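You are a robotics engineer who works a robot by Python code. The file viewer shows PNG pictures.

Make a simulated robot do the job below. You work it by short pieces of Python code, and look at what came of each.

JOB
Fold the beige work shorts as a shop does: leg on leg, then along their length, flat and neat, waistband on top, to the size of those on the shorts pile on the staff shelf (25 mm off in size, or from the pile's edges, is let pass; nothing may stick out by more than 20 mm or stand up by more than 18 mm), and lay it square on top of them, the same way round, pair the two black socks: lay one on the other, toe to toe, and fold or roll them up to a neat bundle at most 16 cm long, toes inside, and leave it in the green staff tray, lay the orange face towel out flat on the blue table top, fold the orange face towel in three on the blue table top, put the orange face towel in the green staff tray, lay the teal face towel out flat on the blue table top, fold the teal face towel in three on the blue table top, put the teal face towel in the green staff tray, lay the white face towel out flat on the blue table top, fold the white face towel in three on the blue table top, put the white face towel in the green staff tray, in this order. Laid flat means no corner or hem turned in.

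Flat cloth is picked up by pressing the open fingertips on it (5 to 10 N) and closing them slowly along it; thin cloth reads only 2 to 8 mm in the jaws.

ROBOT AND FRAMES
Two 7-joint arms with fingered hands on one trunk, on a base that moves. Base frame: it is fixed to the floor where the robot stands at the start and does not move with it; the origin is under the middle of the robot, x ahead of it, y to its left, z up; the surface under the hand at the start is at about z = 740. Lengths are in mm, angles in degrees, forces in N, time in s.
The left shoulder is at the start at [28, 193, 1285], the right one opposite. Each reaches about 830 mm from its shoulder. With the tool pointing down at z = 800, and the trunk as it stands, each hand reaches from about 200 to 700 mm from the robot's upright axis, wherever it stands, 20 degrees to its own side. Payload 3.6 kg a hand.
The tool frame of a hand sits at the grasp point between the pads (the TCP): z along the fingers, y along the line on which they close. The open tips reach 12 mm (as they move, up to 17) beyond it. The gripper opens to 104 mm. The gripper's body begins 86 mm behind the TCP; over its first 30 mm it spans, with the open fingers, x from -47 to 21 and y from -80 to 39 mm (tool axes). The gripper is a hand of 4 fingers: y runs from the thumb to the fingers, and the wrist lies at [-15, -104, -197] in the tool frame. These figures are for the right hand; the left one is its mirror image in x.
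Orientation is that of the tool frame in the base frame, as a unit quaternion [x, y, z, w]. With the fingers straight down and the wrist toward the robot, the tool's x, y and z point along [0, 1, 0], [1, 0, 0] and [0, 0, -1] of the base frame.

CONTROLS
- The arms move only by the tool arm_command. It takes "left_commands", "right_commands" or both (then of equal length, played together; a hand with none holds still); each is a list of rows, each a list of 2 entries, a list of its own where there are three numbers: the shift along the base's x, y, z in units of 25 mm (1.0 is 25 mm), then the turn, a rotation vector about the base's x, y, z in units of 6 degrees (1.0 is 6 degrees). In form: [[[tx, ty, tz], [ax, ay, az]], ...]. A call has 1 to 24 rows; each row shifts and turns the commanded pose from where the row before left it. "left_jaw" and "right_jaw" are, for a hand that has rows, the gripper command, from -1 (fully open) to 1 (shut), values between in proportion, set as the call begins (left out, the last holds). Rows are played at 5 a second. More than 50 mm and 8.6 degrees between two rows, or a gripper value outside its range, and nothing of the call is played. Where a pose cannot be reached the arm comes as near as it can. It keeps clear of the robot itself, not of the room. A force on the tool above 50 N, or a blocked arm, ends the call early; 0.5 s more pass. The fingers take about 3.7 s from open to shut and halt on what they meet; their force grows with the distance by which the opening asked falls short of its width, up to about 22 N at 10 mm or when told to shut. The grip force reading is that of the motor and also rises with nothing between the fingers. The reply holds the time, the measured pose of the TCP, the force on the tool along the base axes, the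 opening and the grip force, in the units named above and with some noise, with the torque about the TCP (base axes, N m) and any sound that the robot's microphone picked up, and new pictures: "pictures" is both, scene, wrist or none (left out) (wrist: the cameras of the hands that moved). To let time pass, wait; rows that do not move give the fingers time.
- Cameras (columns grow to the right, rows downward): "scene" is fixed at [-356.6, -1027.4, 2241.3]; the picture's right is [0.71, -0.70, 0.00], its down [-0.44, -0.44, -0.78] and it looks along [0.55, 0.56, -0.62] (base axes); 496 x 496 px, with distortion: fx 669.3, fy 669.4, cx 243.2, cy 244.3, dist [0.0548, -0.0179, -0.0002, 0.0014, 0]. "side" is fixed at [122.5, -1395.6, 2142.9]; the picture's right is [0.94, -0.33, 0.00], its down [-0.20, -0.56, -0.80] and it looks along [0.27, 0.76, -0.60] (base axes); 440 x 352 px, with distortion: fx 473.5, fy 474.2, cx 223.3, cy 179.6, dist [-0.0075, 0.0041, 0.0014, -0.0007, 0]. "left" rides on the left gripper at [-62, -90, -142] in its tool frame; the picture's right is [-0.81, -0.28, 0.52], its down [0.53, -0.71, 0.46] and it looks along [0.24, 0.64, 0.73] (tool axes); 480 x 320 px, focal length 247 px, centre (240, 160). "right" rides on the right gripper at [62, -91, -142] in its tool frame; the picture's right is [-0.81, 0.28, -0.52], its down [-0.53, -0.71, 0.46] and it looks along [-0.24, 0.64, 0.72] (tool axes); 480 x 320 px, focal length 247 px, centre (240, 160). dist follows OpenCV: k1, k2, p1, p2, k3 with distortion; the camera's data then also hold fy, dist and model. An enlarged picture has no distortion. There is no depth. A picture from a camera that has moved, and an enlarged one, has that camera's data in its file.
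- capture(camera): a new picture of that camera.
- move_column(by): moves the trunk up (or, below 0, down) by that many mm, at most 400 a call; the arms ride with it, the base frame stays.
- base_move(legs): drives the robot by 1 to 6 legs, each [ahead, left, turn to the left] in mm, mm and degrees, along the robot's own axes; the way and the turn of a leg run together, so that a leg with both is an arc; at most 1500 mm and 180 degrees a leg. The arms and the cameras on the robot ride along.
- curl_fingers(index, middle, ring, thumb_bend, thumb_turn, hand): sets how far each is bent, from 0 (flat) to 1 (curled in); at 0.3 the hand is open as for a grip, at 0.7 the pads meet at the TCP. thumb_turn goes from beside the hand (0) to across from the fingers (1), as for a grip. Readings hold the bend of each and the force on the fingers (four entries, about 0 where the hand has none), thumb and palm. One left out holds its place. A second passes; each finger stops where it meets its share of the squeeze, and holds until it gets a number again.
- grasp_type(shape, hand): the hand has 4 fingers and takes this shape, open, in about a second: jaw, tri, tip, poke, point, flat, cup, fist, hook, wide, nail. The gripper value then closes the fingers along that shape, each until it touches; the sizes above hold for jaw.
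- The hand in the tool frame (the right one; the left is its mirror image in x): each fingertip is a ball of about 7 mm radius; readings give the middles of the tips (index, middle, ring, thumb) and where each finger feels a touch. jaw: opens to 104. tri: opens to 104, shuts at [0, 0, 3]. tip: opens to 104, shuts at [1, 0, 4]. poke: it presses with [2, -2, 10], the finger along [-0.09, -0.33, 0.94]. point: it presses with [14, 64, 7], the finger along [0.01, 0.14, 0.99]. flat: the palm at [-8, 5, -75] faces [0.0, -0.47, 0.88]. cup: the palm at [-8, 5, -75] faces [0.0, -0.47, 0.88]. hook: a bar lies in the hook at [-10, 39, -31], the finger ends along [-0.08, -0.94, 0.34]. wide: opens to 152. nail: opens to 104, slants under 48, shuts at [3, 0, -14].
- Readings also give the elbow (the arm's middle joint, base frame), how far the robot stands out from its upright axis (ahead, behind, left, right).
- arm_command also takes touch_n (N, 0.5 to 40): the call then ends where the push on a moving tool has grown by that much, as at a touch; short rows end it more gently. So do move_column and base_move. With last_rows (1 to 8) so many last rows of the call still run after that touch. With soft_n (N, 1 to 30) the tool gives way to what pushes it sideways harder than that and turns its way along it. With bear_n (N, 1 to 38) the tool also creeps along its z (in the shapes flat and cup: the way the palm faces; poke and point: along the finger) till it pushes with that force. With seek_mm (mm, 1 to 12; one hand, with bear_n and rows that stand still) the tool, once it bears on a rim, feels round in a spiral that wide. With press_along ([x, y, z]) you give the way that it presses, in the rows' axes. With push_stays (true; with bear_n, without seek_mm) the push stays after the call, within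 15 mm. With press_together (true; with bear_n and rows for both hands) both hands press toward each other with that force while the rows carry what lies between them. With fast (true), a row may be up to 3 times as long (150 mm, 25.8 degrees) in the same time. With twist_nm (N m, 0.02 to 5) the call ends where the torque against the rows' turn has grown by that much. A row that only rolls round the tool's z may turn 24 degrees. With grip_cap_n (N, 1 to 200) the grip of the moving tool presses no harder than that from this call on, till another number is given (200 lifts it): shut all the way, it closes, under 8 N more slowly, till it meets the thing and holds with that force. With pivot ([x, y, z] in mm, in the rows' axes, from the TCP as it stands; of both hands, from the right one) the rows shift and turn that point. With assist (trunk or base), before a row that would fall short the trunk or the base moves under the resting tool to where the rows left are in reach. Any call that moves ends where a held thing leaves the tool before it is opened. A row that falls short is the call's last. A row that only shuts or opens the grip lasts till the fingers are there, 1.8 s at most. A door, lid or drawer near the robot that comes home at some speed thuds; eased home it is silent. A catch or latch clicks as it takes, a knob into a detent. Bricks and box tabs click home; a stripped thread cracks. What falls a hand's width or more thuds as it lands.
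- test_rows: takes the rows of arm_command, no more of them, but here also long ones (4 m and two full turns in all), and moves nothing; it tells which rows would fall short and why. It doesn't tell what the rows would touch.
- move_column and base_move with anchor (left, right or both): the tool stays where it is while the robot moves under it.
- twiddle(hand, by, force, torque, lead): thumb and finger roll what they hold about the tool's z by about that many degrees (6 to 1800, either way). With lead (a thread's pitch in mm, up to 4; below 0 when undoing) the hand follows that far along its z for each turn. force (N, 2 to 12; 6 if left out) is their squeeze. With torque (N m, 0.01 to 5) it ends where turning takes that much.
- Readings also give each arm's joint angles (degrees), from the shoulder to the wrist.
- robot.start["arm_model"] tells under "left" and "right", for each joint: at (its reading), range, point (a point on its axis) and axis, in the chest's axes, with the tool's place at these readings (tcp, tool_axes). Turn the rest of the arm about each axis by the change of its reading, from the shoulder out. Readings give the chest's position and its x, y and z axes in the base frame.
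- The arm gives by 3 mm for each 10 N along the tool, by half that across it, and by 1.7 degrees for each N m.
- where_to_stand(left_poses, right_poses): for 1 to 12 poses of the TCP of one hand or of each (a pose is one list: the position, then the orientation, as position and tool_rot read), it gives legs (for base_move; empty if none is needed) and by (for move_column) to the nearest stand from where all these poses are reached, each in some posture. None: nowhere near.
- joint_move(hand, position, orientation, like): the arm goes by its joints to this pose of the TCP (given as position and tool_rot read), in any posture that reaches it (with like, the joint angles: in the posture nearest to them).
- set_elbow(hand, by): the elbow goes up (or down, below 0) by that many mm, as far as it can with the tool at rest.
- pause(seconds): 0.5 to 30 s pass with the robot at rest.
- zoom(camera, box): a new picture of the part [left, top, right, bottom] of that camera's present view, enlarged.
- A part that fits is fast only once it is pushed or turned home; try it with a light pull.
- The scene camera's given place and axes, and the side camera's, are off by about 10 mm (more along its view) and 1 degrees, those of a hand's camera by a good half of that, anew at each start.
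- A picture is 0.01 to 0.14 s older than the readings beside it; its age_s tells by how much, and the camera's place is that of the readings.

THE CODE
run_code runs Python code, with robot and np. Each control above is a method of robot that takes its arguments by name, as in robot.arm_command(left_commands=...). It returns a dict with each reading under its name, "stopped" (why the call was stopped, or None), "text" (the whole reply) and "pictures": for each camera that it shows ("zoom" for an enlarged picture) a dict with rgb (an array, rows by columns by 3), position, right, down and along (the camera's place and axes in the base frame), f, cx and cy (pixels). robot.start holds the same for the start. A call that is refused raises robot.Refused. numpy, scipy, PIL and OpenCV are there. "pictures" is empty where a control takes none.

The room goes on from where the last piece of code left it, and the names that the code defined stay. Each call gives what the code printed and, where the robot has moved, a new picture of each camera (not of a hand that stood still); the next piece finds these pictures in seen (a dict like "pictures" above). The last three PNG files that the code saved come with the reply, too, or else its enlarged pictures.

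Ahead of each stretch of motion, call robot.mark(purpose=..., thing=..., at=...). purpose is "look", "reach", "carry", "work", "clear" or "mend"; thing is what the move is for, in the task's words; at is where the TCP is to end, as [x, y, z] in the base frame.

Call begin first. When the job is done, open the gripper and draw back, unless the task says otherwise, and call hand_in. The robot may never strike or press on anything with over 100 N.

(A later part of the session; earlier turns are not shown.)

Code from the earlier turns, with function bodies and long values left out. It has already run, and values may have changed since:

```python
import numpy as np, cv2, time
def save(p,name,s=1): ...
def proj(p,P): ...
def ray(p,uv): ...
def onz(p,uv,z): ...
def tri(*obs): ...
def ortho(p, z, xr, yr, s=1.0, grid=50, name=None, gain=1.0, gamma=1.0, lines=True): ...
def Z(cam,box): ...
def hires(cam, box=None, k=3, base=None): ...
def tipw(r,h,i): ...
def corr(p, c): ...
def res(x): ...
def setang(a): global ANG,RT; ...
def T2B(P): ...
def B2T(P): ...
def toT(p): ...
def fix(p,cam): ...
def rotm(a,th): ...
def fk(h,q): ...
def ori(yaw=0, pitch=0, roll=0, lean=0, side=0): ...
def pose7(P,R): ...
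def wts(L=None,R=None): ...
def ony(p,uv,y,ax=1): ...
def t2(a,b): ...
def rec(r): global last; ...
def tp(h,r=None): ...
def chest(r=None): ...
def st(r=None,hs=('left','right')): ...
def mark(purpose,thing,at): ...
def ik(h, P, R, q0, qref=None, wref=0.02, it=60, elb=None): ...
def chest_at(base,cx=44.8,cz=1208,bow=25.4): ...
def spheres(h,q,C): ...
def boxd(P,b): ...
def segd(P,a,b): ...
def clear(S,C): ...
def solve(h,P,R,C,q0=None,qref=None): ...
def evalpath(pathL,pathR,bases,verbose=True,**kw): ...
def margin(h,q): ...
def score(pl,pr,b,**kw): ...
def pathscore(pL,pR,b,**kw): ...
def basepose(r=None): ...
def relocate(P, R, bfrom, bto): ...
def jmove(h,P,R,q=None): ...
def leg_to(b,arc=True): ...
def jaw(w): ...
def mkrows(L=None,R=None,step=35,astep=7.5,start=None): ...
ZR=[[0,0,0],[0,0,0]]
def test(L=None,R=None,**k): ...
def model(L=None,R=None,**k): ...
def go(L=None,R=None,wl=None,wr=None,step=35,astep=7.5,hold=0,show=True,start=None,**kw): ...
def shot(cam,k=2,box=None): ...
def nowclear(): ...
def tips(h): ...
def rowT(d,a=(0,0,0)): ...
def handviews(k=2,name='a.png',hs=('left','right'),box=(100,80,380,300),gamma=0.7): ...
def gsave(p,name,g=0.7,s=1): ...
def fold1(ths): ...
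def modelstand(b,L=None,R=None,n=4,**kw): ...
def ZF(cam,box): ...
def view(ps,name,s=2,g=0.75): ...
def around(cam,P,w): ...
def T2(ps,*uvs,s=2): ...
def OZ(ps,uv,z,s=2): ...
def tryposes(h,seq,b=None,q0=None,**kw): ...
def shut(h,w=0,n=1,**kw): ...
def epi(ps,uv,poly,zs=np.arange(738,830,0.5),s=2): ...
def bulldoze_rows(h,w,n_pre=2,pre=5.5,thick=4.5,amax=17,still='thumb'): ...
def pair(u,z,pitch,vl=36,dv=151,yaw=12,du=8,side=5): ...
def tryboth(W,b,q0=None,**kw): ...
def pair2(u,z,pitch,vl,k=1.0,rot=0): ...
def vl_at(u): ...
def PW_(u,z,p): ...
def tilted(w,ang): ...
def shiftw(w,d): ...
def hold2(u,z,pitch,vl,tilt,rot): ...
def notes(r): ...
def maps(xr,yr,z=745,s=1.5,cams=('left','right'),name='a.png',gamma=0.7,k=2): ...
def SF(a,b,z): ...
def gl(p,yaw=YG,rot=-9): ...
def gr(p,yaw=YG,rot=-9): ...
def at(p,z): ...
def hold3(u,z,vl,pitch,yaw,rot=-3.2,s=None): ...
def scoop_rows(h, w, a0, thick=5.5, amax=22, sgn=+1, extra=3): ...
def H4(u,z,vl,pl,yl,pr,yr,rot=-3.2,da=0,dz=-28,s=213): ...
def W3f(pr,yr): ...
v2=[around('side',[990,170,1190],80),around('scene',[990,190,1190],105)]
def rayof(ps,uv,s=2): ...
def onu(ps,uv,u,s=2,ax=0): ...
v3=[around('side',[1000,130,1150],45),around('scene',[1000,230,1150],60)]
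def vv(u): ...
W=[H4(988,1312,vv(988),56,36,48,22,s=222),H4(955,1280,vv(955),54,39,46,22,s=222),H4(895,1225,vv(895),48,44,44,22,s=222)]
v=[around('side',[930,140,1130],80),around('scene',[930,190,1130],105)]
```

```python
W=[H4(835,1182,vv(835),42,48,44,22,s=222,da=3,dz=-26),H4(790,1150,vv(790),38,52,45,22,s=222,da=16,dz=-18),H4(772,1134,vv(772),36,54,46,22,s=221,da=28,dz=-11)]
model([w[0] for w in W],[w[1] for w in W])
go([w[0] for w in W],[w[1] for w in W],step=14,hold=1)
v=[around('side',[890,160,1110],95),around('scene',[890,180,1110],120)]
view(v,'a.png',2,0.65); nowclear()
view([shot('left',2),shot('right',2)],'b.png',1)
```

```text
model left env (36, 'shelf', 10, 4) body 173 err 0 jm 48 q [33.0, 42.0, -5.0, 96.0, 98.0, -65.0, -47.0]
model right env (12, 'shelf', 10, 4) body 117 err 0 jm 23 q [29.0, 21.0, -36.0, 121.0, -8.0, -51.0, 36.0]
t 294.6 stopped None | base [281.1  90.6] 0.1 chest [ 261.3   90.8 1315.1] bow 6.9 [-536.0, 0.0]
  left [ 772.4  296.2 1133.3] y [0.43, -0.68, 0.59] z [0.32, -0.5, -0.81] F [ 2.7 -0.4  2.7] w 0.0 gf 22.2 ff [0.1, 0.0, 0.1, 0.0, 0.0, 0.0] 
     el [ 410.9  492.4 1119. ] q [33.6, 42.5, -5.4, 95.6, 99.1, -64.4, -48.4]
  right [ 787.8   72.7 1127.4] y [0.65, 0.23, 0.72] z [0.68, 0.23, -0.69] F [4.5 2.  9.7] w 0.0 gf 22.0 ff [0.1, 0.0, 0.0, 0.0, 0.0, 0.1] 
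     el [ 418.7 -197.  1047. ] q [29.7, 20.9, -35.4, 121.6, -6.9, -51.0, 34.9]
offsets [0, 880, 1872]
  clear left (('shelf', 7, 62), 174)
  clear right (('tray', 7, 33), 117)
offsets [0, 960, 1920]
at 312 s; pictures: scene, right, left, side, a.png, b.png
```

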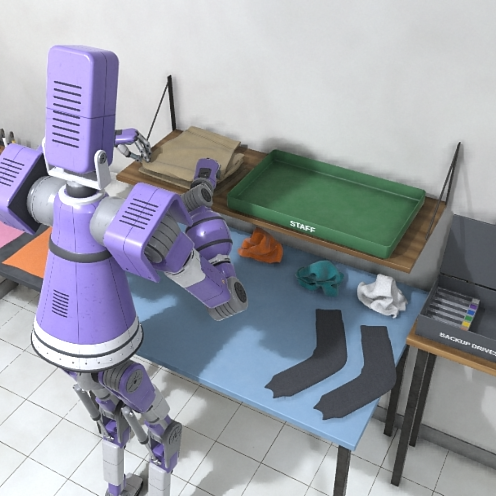

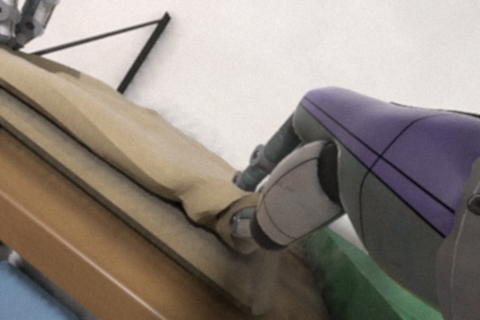

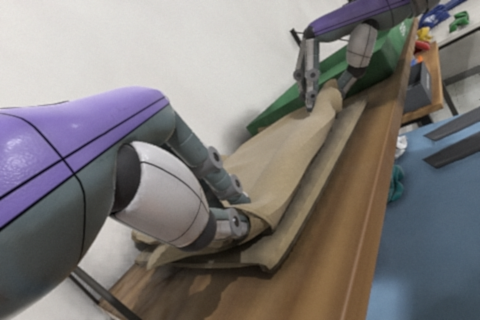

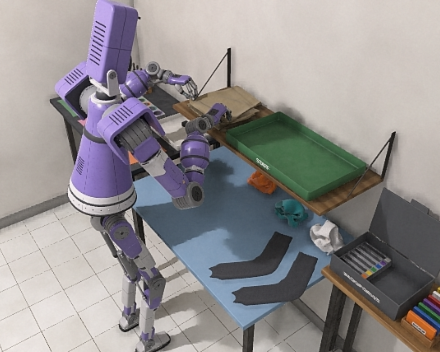

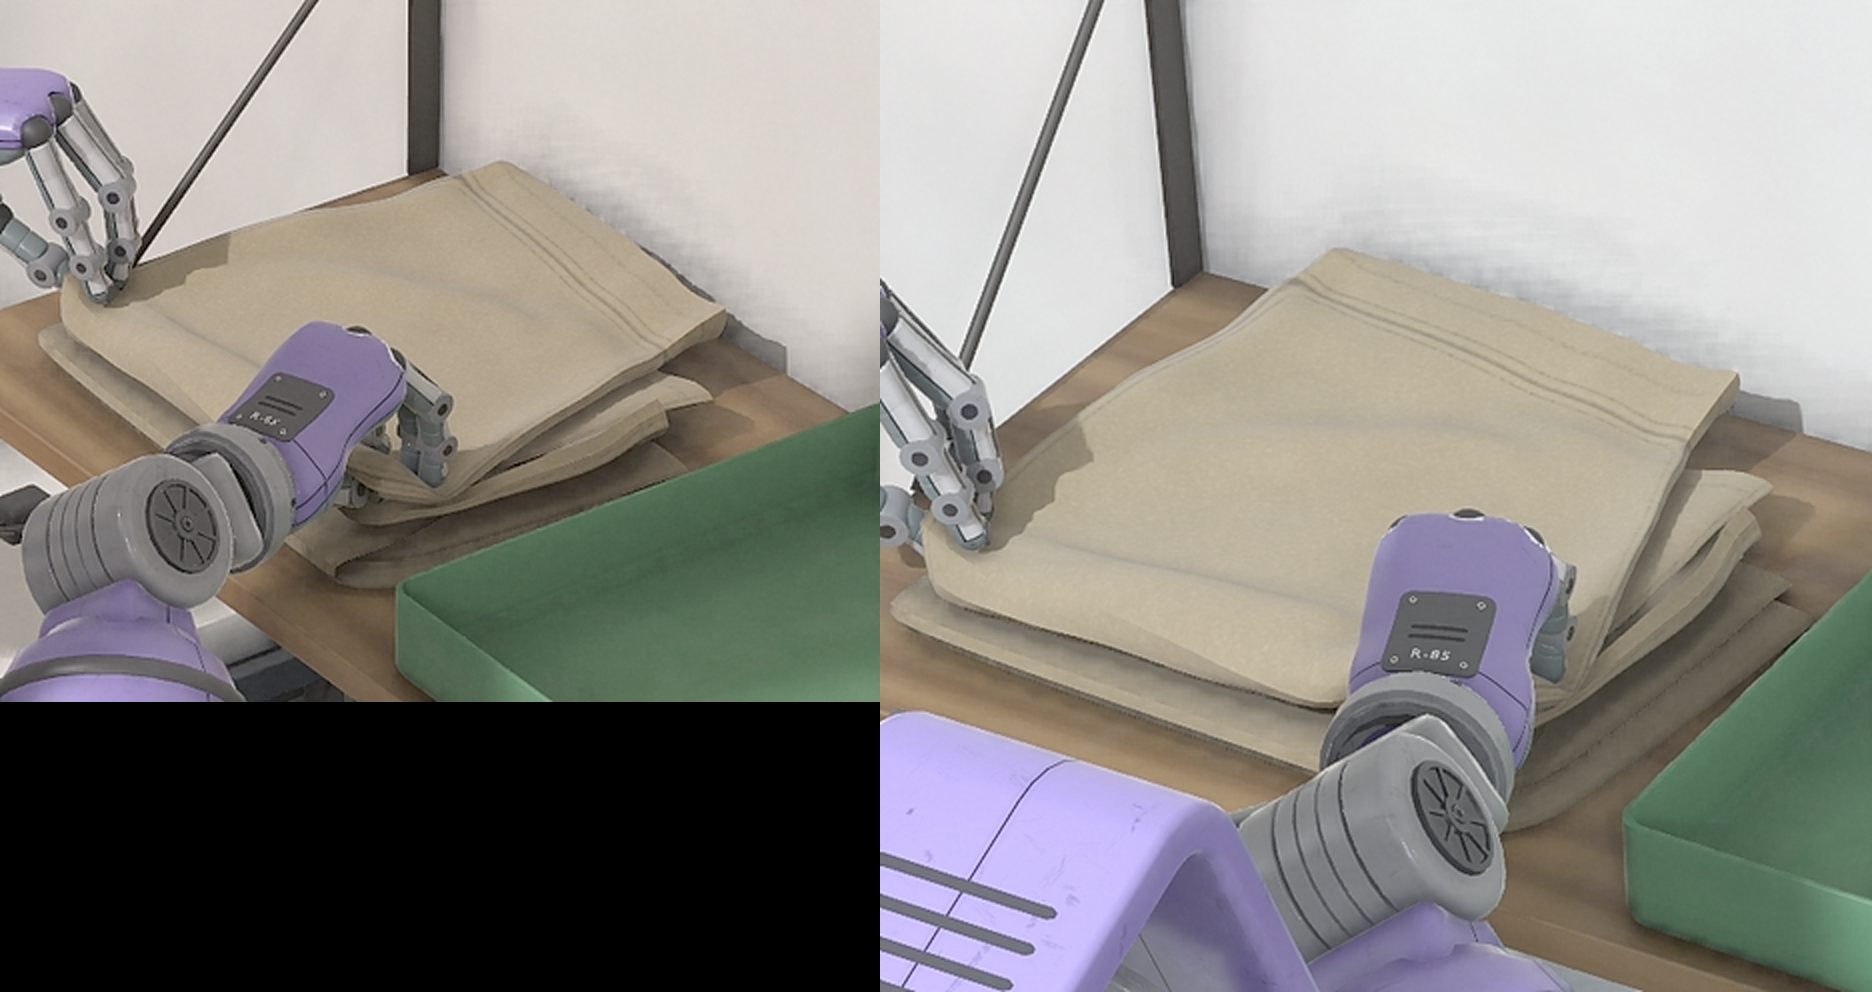

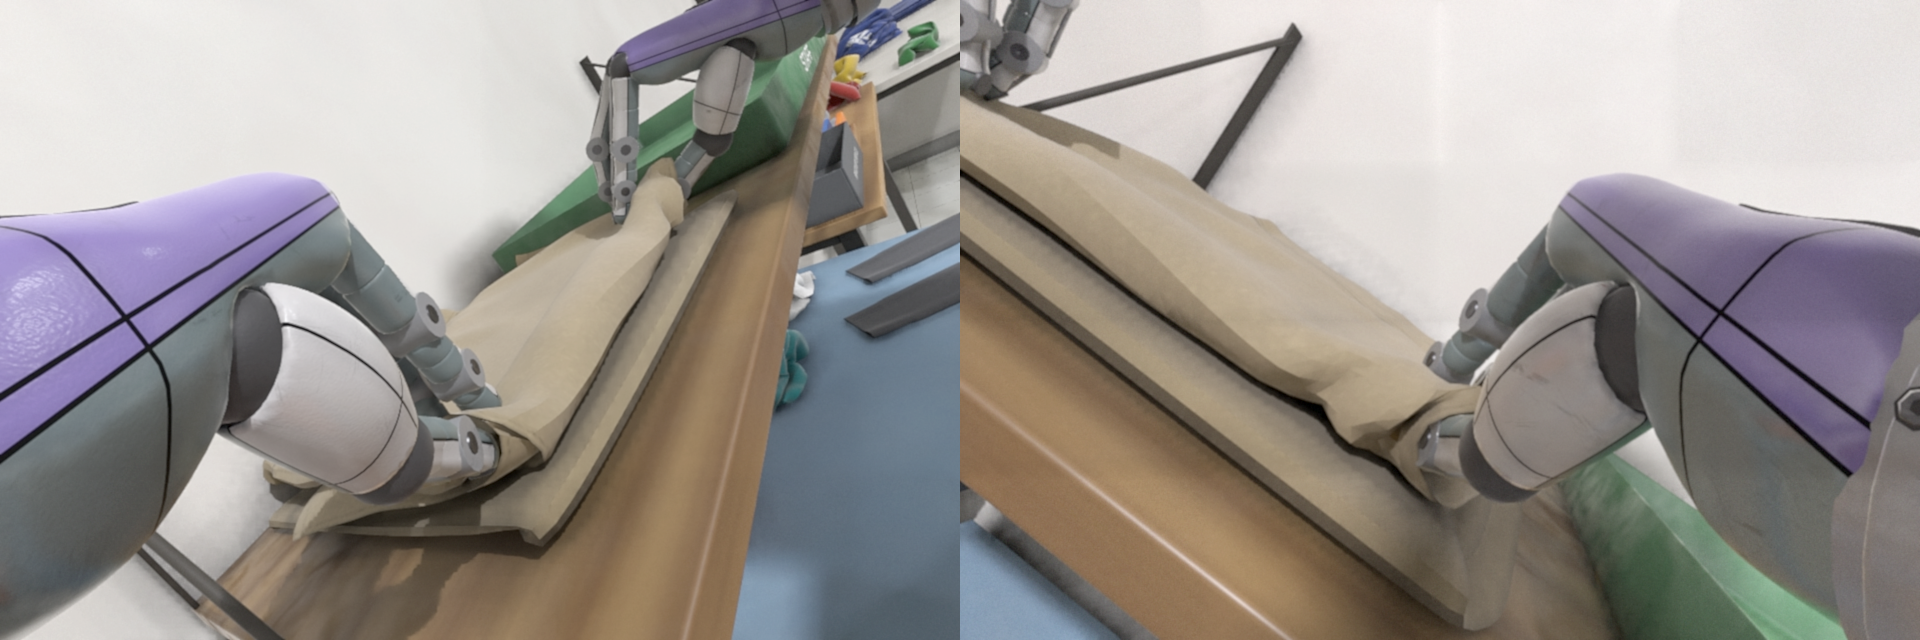

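```python
for nm,a,b in (('waistL',(502,162),(1338,249)),('waistR top',(725,312),(1737,374)),('band seam R',(668,352),(1686,440)),('band seam L',(458,178),(1300,280)),('hem top R',(712,400),(1772,484)),('hem low R',(668,428),(1760,535)),('pile FL',(40,338),(890,608)),('front L',(62,315),(928,580)),('pile hem',(690,470),(1790,580))):
    print(nm,T2(v,a,b))
s1=around('scene',[880,170,1110],115); s2=around('side',[880,170,1110],100)
save(np.hstack([ortho(s,1115,(700,1060),(-40,380),2.2,grid=25,gamma=0.7) for s in (s1,s2)]),'b.png'); print(tips('left'),tips('right'))
```

```text
waistL (array([1022.7,  282.4, 1129.7]), 0.7)
waistR top (array([1012.6,   88.8, 1126.5]), 0.0)
band seam R (array([ 981.6,   94.9, 1111.4]), 0.2)
band seam L (array([ 993.5,  282.3, 1129.5]), 0.3)
hem top R (array([ 974.9,   52.6, 1105.8]), 0.4)
hem low R (array([ 929.8,   32.7, 1113.6]), 0.1)
pile FL (array([ 754.9,  319.5, 1096.5]), 0.0)
front L (array([ 755.4,  299.1, 1116.4]), 1.4)
pile hem (array([ 937.7,   24.3, 1091.4]), 0.2)
[[ 769.6  287.3 1131.7]
 [ 785.6  297.4 1132. ]
 [ 796.1  310.9 1133.5]
 [ 769.7  301.9 1124.9]] [[ 791.6   81.4 1127.3]
 [ 799.4   62.1 1126.1]
 [ 797.9   46.1 1127.7]
 [ 780.5   70.6 1115. ]]
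at 318 s; pictures: b.png
```

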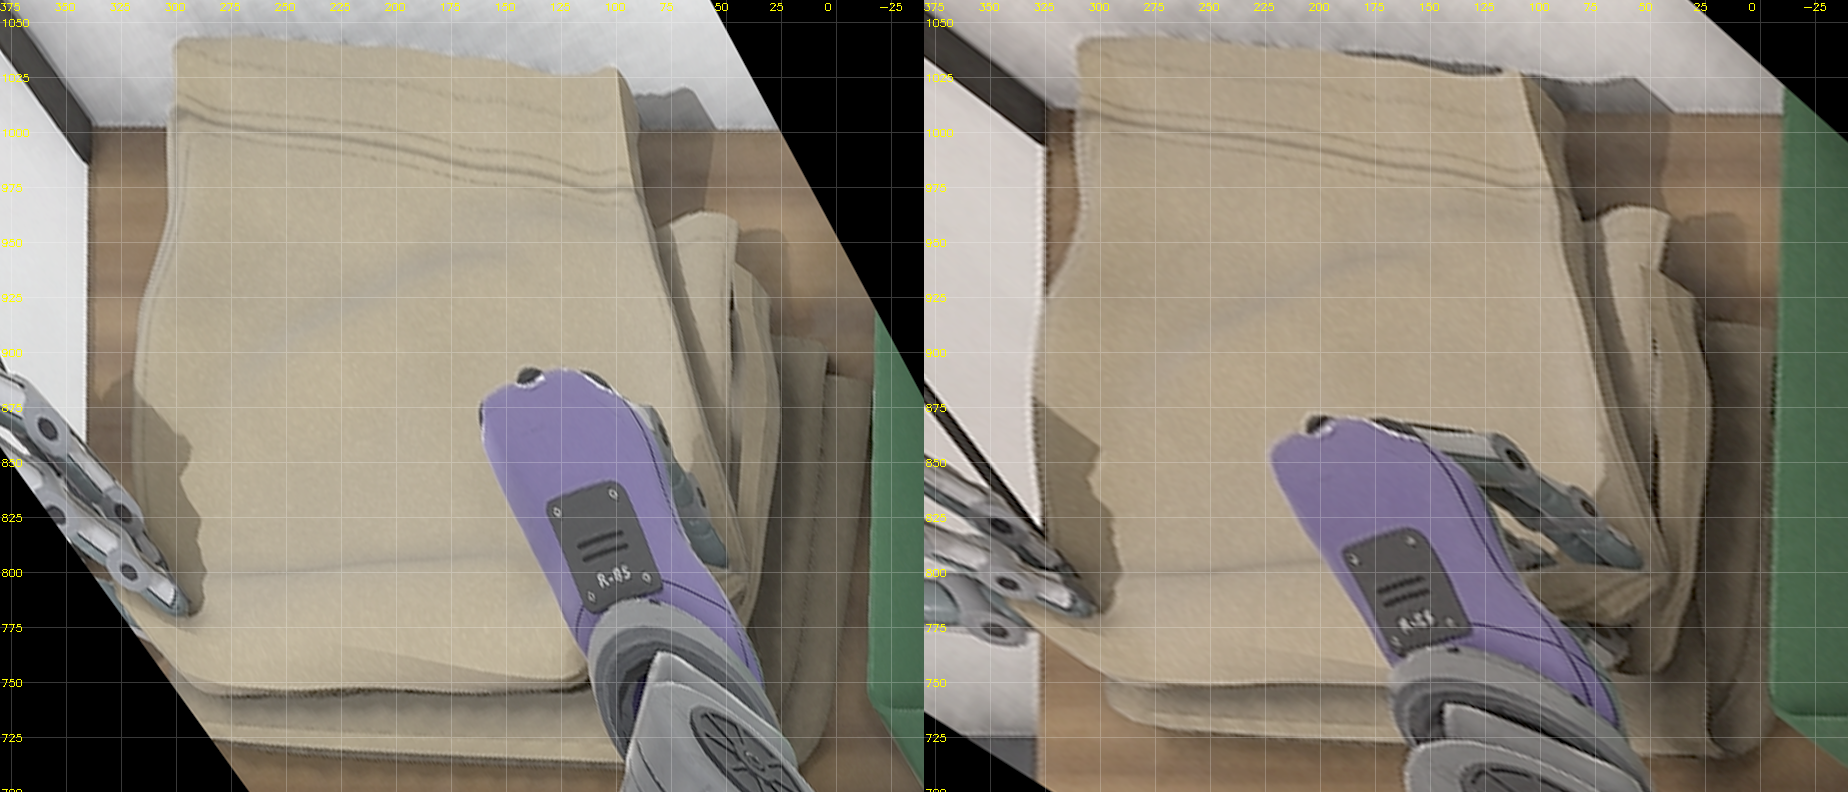

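```python
pl=ZF('left',[110,190,290,310]); pr=ZF('right',[40,110,300,310])
view([pl,pr],'a.png',2,0.6)
print(pl['position'])
P=shot('left',3)
ortho(P,1098,(730,1050),(270,390),3,grid=25,gamma=0.6,name='b.png');
```

```text
offsets [0, 960, 1920]
[ 636.9  390.5 1196.7]
at 334 s; pictures: a.png, b.png
```

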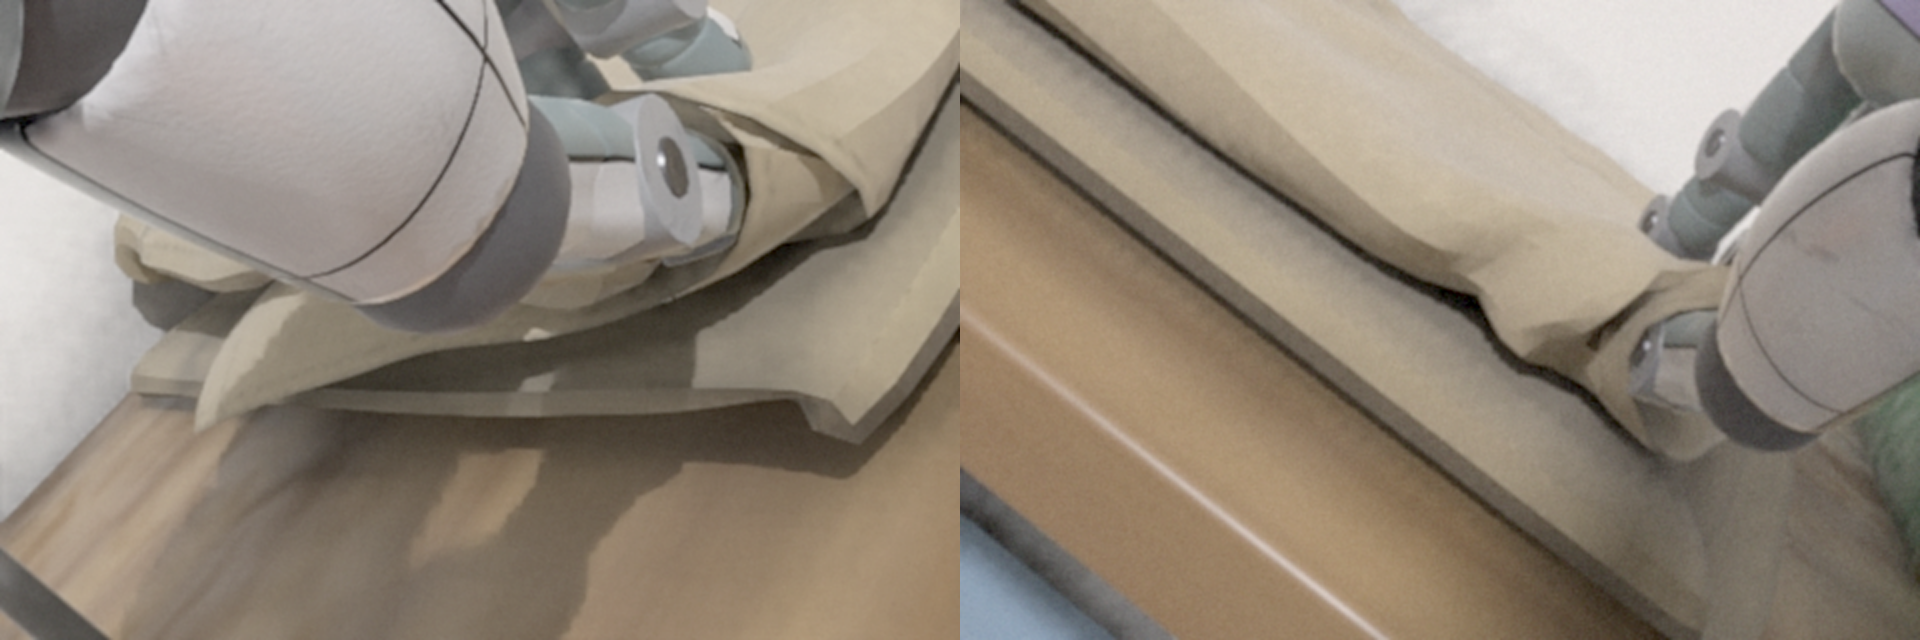

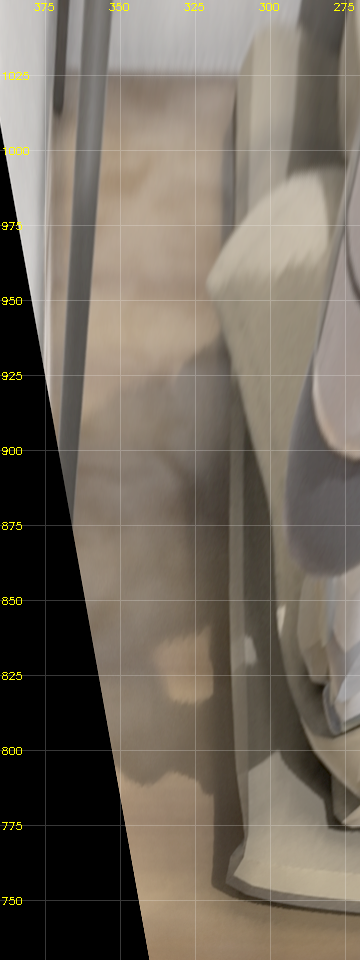

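```python
Lp=(np.array([763,299,1137.]),gl(37,54,-3.2)); Rp=(np.array([771,73,1131.]),gr(53,20,-3.2))
Lm=(np.array([770,297,1138.]),gl(36,54,-3.2)); Rm=(np.array([784,73,1132.]),gr(48,22,-3.2))
mark('work','beige work shorts',Lp[0])
model([Lm,Lp],[Rm,Rp])
go([Lm,Lp],[Rm,Rp],step=6,hold=1)
v=[around('side',[890,160,1110],95),around('scene',[890,180,1110],120)]
view(v,'a.png',2,0.65); nowclear()
view([ZF('left',[110,160,320,310]),ZF('right',[70,130,320,310])],'b.png',2,0.6)
```

```text
model left env (38, 'shelf', 10, 0) body 171 err 0 jm 46 q [31.0, 43.0, -3.0, 98.0, 100.0, -64.0, -48.0]
model right env (12, 'shelf', 10, 0) body 89 err 0 jm 20 q [22.0, 18.0, -34.0, 124.0, -19.0, -44.0, 38.0]
t 335.9 stopped None | base [281.   90.6] 0.1 chest [ 261.2   90.8 1315.3] bow 6.8 [-536.0, 0.0]
  left [ 762.5  298.8 1137.9] y [0.44, -0.67, 0.6] z [0.32, -0.5, -0.8] F [ 1.9 -0.9  1.2] w 0.0 gf 22.1 ff [0.0, 0.1, 0.0, 0.0, 0.0, 0.0] 
     el [ 401.   497.5 1118. ] q [31.3, 43.5, -3.6, 98.0, 100.0, -64.0, -47.3]
  right [ 770.5   73.6 1127.7] y [0.58, 0.17, 0.8] z [0.76, 0.23, -0.6] F [2.5 2.7 2.6] w 0.0 gf 22.4 ff [0.0, 0.0, 0.1, 0.0, 0.0, 0.1] 
     el [ 382.6 -185.  1029. ] q [21.9, 18.5, -34.6, 124.0, -19.6, -44.5, 38.9]
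offsets [0, 880, 1872]
  clear left (('shelf', 7, 66), 172)
  clear right (('shelf', 7, 36), 89)
offsets [0, 960, 1920]
at 336 s; pictures: scene, right, left, side, a.png, b.png
```

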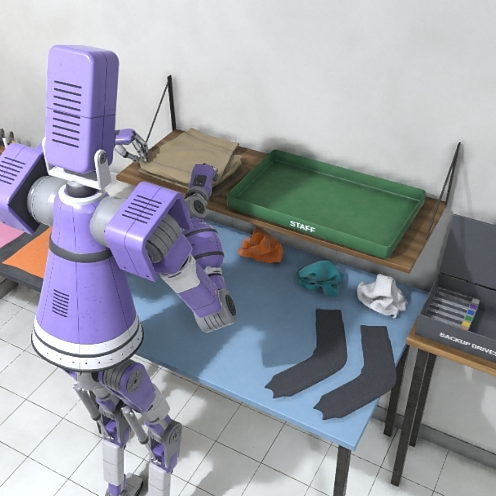

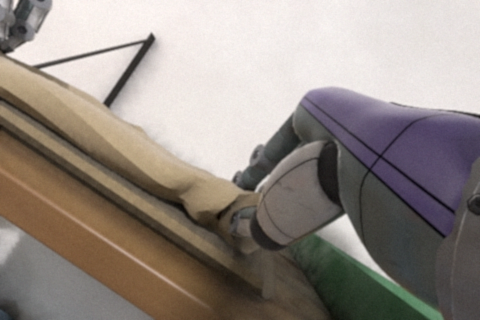

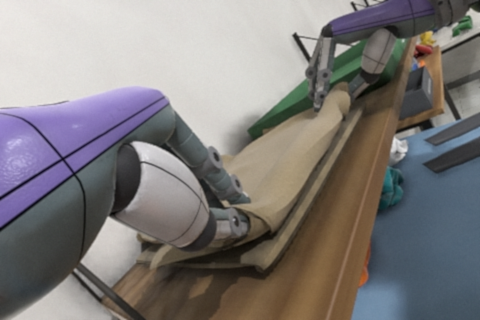

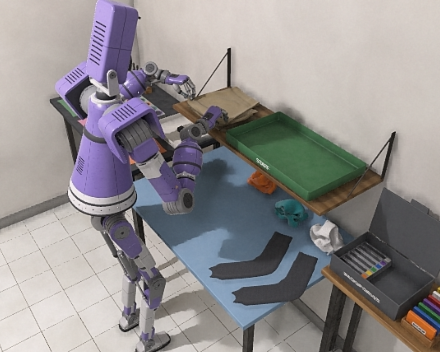

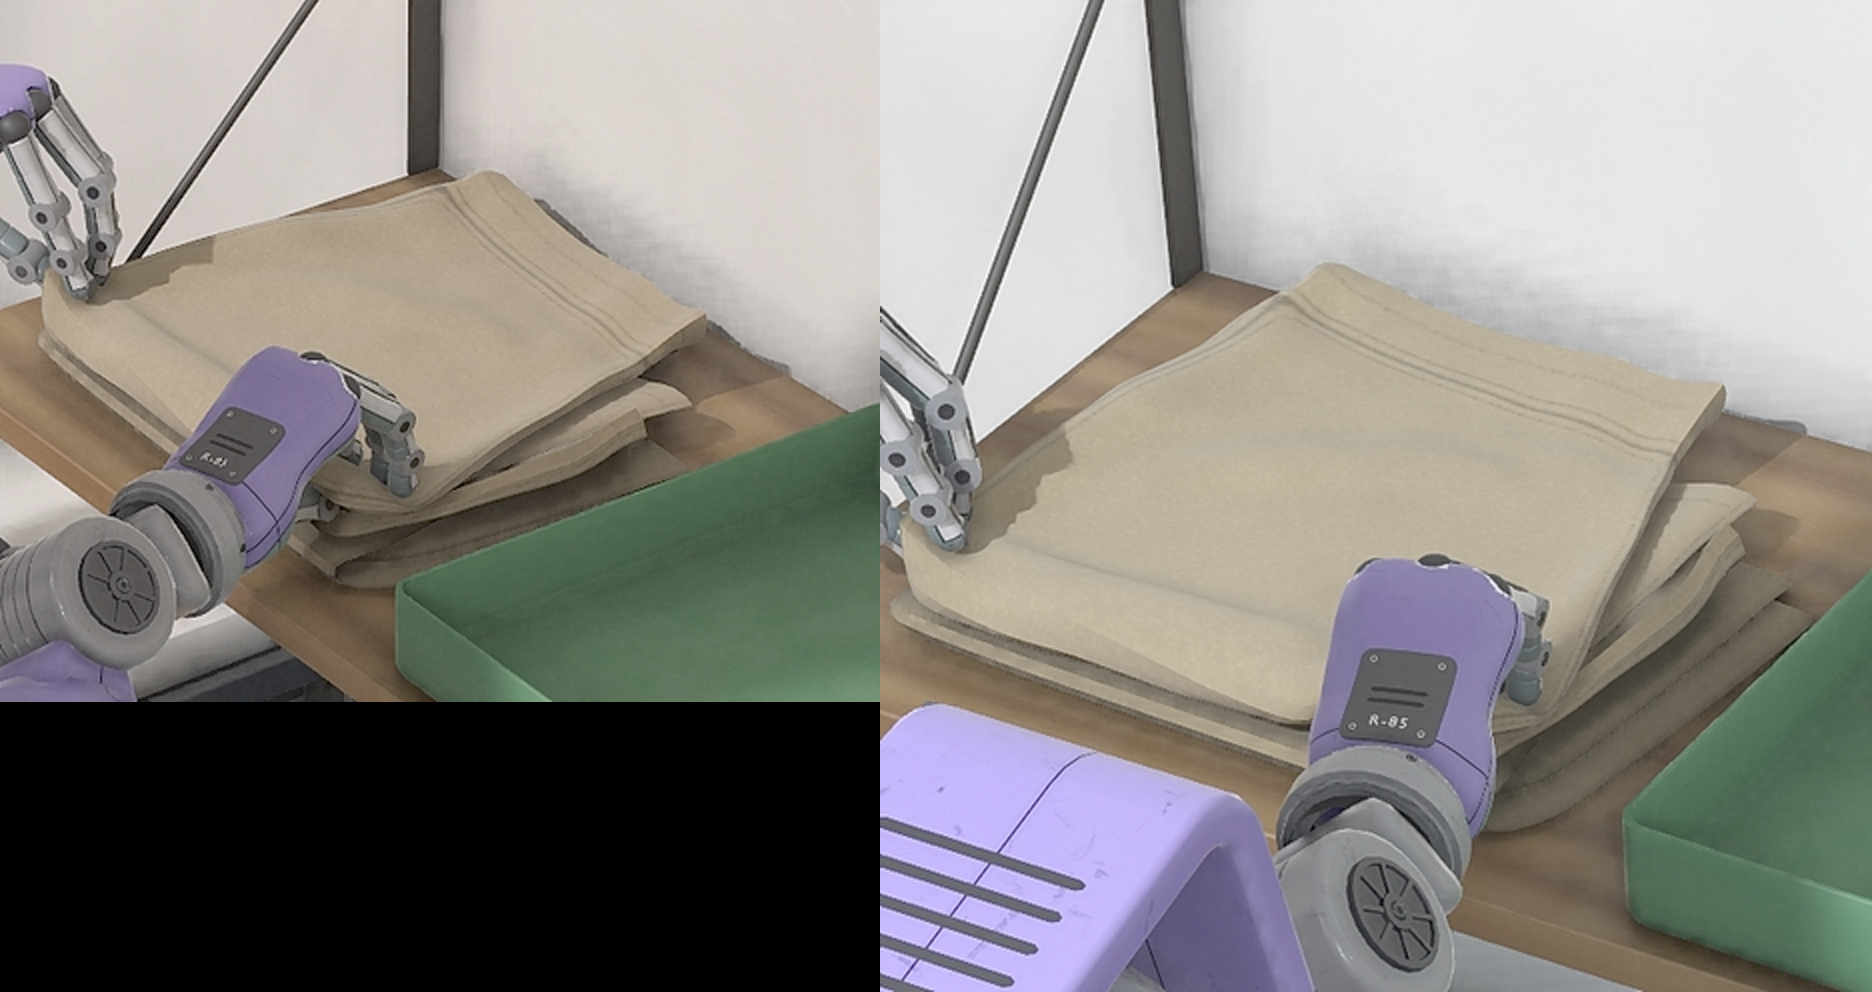

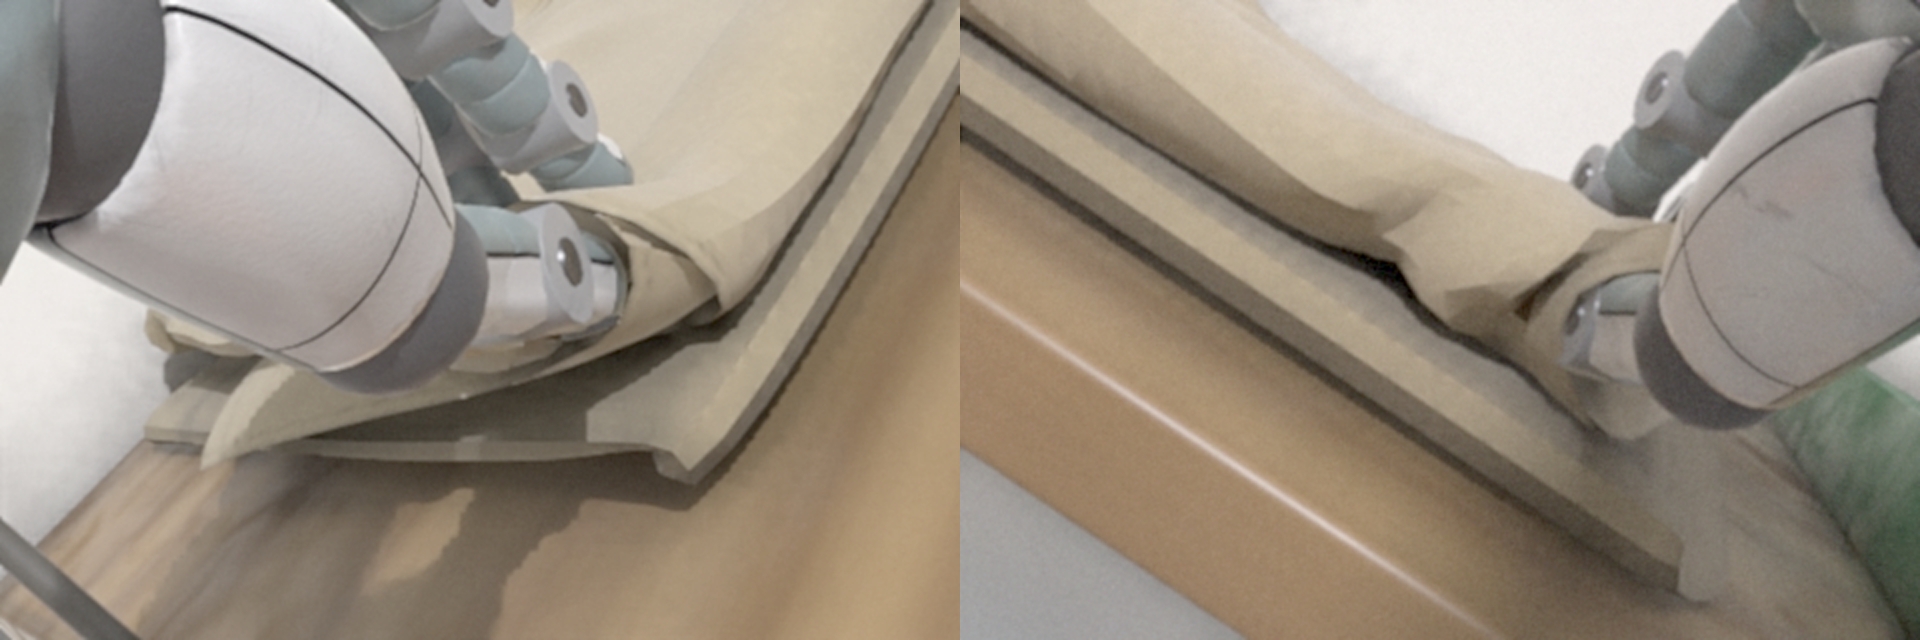

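```python
pL,RL=tp('left'); pR,RR=tp('right')
yL=RL.as_matrix()[:,1]; yR=RR.as_matrix()[:,1]
mark('clear','beige work shorts',[700,360,1175])
dl=np.array([0,1.0,4.5]); dr=yR*5+[-3,0,3.5]
rec(robot.arm_command(left_commands=[rowT(dl/3)]*3+[ZR],right_commands=[rowT(dr/3)]*3+[ZR],left_jaw=jaw(16),right_jaw=jaw(16))); st()
pL=tp('left')[0]; pR=tp('right')[0]
WL=[(pL+[-3,16,2],RL),(pL+[-10,40,8],RL),(pL+[-50,55,35],RL)]
WR=[(pR+[-20,-3,1],RR),(pR+[-48,-8,4],RR),(pR+[-85,-12,28],RR)]
model(WL,WR)
go(WL,WR,step=10,hold=2)
v=[around('side',[880,160,1110],95),around('scene',[880,180,1110],120)]
view(v,'a.png',2,0.65); nowclear()
hv=[shot('left',2),shot('right',2)]; view(hv,'b.png',1)
```

```text
t 336.9 stopped None | base [281.   90.6] 0.1 chest [ 261.    90.9 1315.3] bow 6.8 [-536.0, 0.0]
  left [ 762.1  299.6 1141.7] y [0.44, -0.67, 0.6] z [0.32, -0.5, -0.8] F [0.8 0.4 0.7] w 16.9 gf 0.0 ff [0.0, 0.0, 0.0, 0.1, 0.1, 0.0] 
     el [ 402.2  498.2 1120. ] q [31.7, 43.8, -3.6, 98.2, 100.0, -64.2, -46.7]
  right [ 770.3   74.6 1133.9] y [0.58, 0.17, 0.8] z [0.76, 0.23, -0.61] F [1.3 1.1 1.3] w 19.4 gf 0.1 ff [0.0, 0.0, 0.0, 0.1, 0.1, 0.0] 
     el [ 387.1 -184.2 1030. ] q [22.8, 18.4, -34.7, 124.5, -18.9, -45.9, 38.4]
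model left env (50, 'shelf', 10, 0) body 175 err 0 jm 41 q [23.0, 51.0, 10.0, 103.0, 109.0, -69.0, -46.0]
model right env (34, 'shelf', 10, 0) body 46 err 4 jm 1 q [14.0, 22.0, -36.0, 143.0, -22.0, -56.0, 36.0]
t 339.5 stopped None | base [281.   90.6] 0.1 chest [ 261.4   90.8 1315.2] bow 6.9 [-536.0, 0.0]
  left [ 712.6  354.6 1176.5] y [0.44, -0.67, 0.6] z [0.32, -0.5, -0.8] F [1.1 0.6 0.8] w 16.5 gf 0.1 ff [0.1, 0.0, 0.0, 0.0, 0.0, 0.0] 
     el [ 359.7  530.  1136. ] q [22.7, 51.3, 9.8, 103.1, 108.7, -69.3, -46.1]
  right [ 685.9   61.9 1161.9] y [0.58, 0.17, 0.8] z [0.76, 0.23, -0.61] F [1.5 1.3 1.5] w 16.0 gf 0.0 ff [0.1, 0.0, 0.0, 0.0, 0.1, 0.0] 
     el [ 344.1 -201.4 1022. ] q [14.4, 21.7, -36.0, 143.5, -21.4, -56.5, 35.7]
offsets [0, 880, 1872]
  clear left (('shelf', 7, 124), 175)
  clear right (('tray', 7, 106), 46)
offsets [0, 960, 1920]
at 340 s; pictures: scene, right, left, side, a.png, b.png
```

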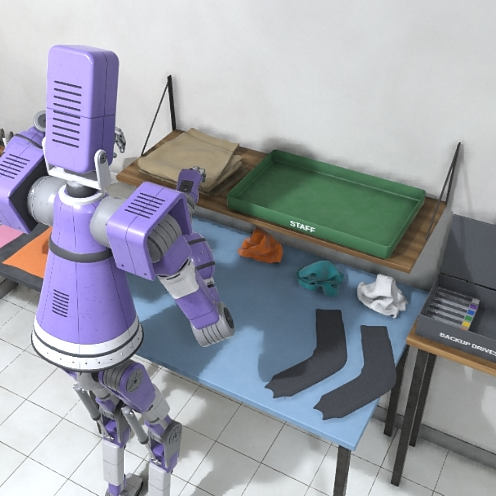

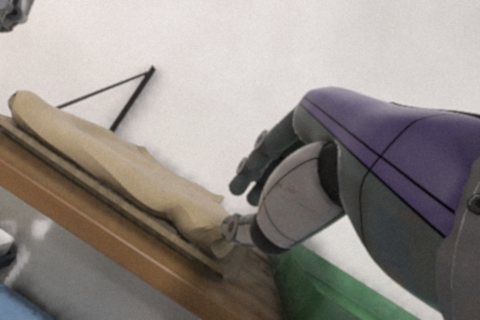

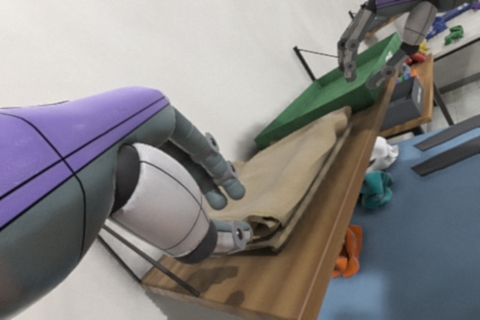

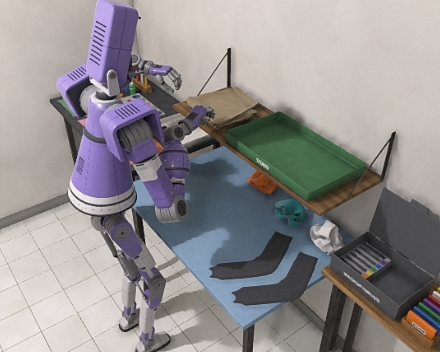

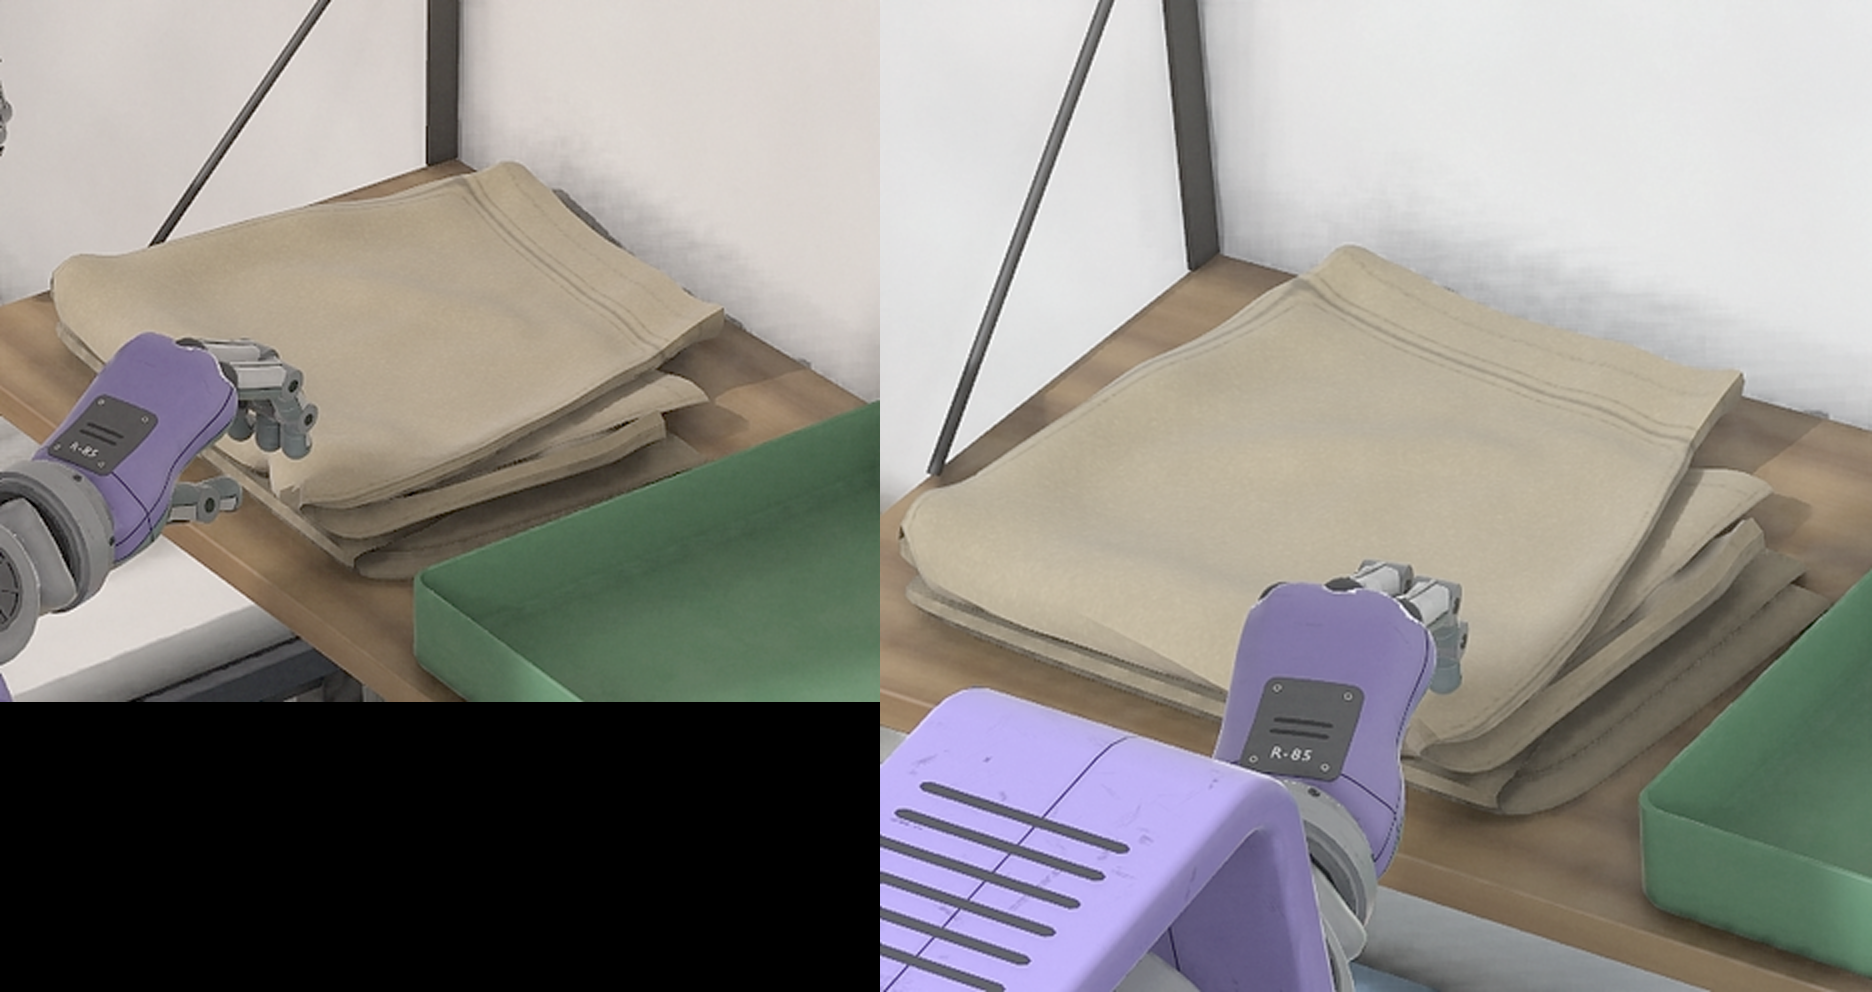

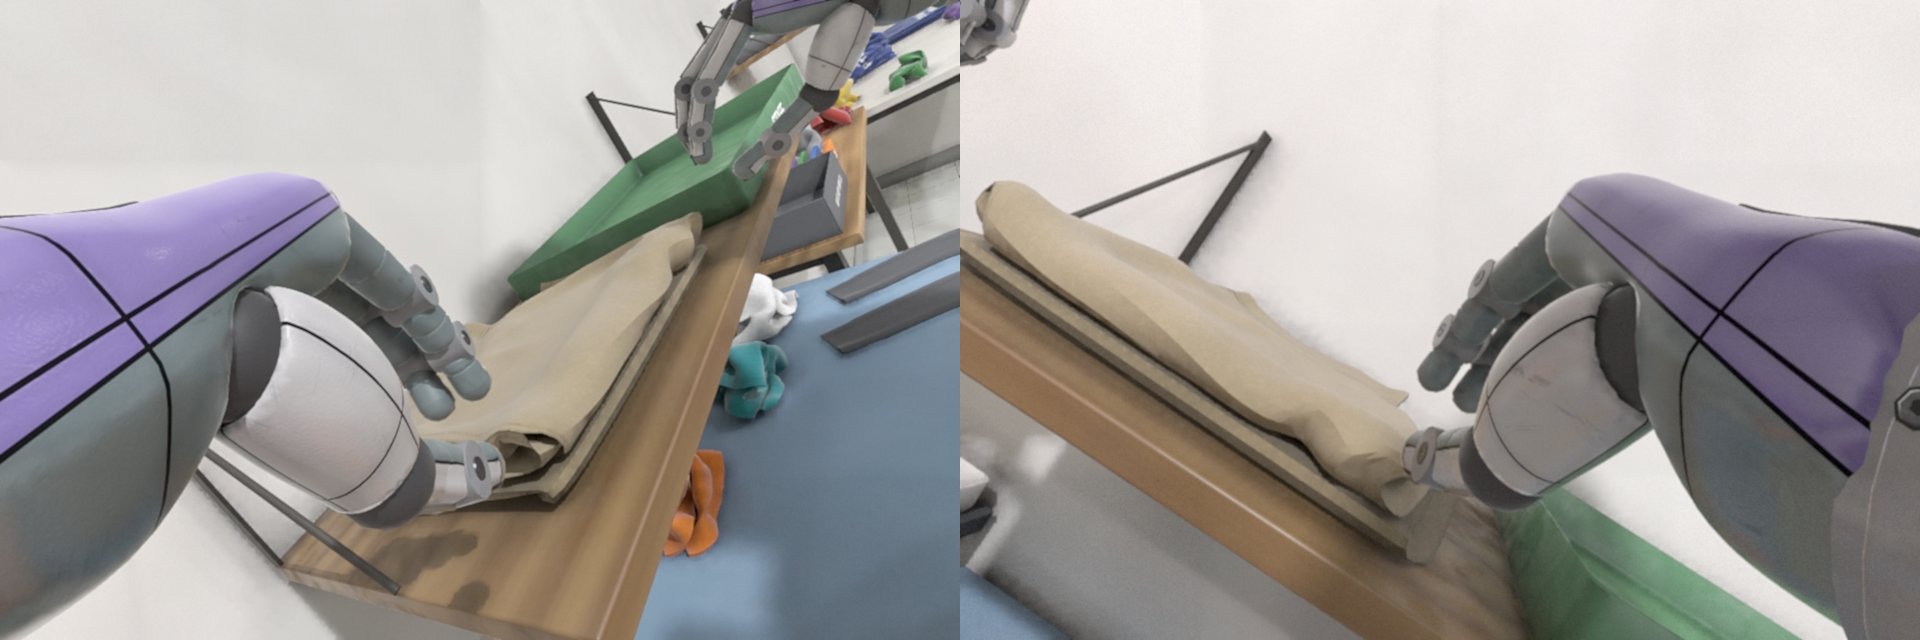

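```python
for nm,a,b in (('waistL',(512,162),(1350,246)),('waistR top',(723,309),(1742,371)),('waistR low',(722,330),(1738,397)),('band seam R',(668,348),(1688,440)),('band seam L',(465,178),(1308,280)),('hem top R',(708,400),(1772,484)),('hem low R',(664,418),(1760,530)),('FL top',(75,257),(925,491)),('FR',(300,497),(1420,745))):
    print(nm,T2(v,a,b))
zl=ZF('left',[220,190,310,260]); zr=ZF('right',[0,75,240,275])
view([zl,zr],'a.png',2,0.6)
s1=around('scene',[880,170,1110],115); s2=around('side',[880,170,1110],100)
save(np.hstack([ortho(s,1118,(700,1060),(-40,380),2.2,grid=25,gamma=0.7) for s in (s1,s2)]),'b.png')
print(hv[0]['position'],hv[1]['position'])
```

```text
waistL (array([1015. ,  279.9, 1127.7]), 0.7)
waistR top (array([ 995.2,   84.2, 1130.5]), 0.1)
waistR low (array([ 999. ,   88.6, 1115.7]), 0.2)
band seam R (array([ 968.4,   94.1, 1112.1]), 1.2)
band seam L (array([ 984.6,  280.9, 1127. ]), 0.7)
hem top R (array([ 959.7,   51.7, 1106.4]), 0.6)
hem low R (array([ 913.4,   30.7, 1119.3]), 1.2)
FL top (array([ 759.9,  307.9, 1141. ]), 0.7)
FR (array([ 722.4,   64.1, 1126.3]), 1.8)
offsets [0, 960, 1920]
[ 577.3  448.7 1238. ] [ 506.8   75.  1174.3]
at 340 s; pictures: a.png, b.png
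```

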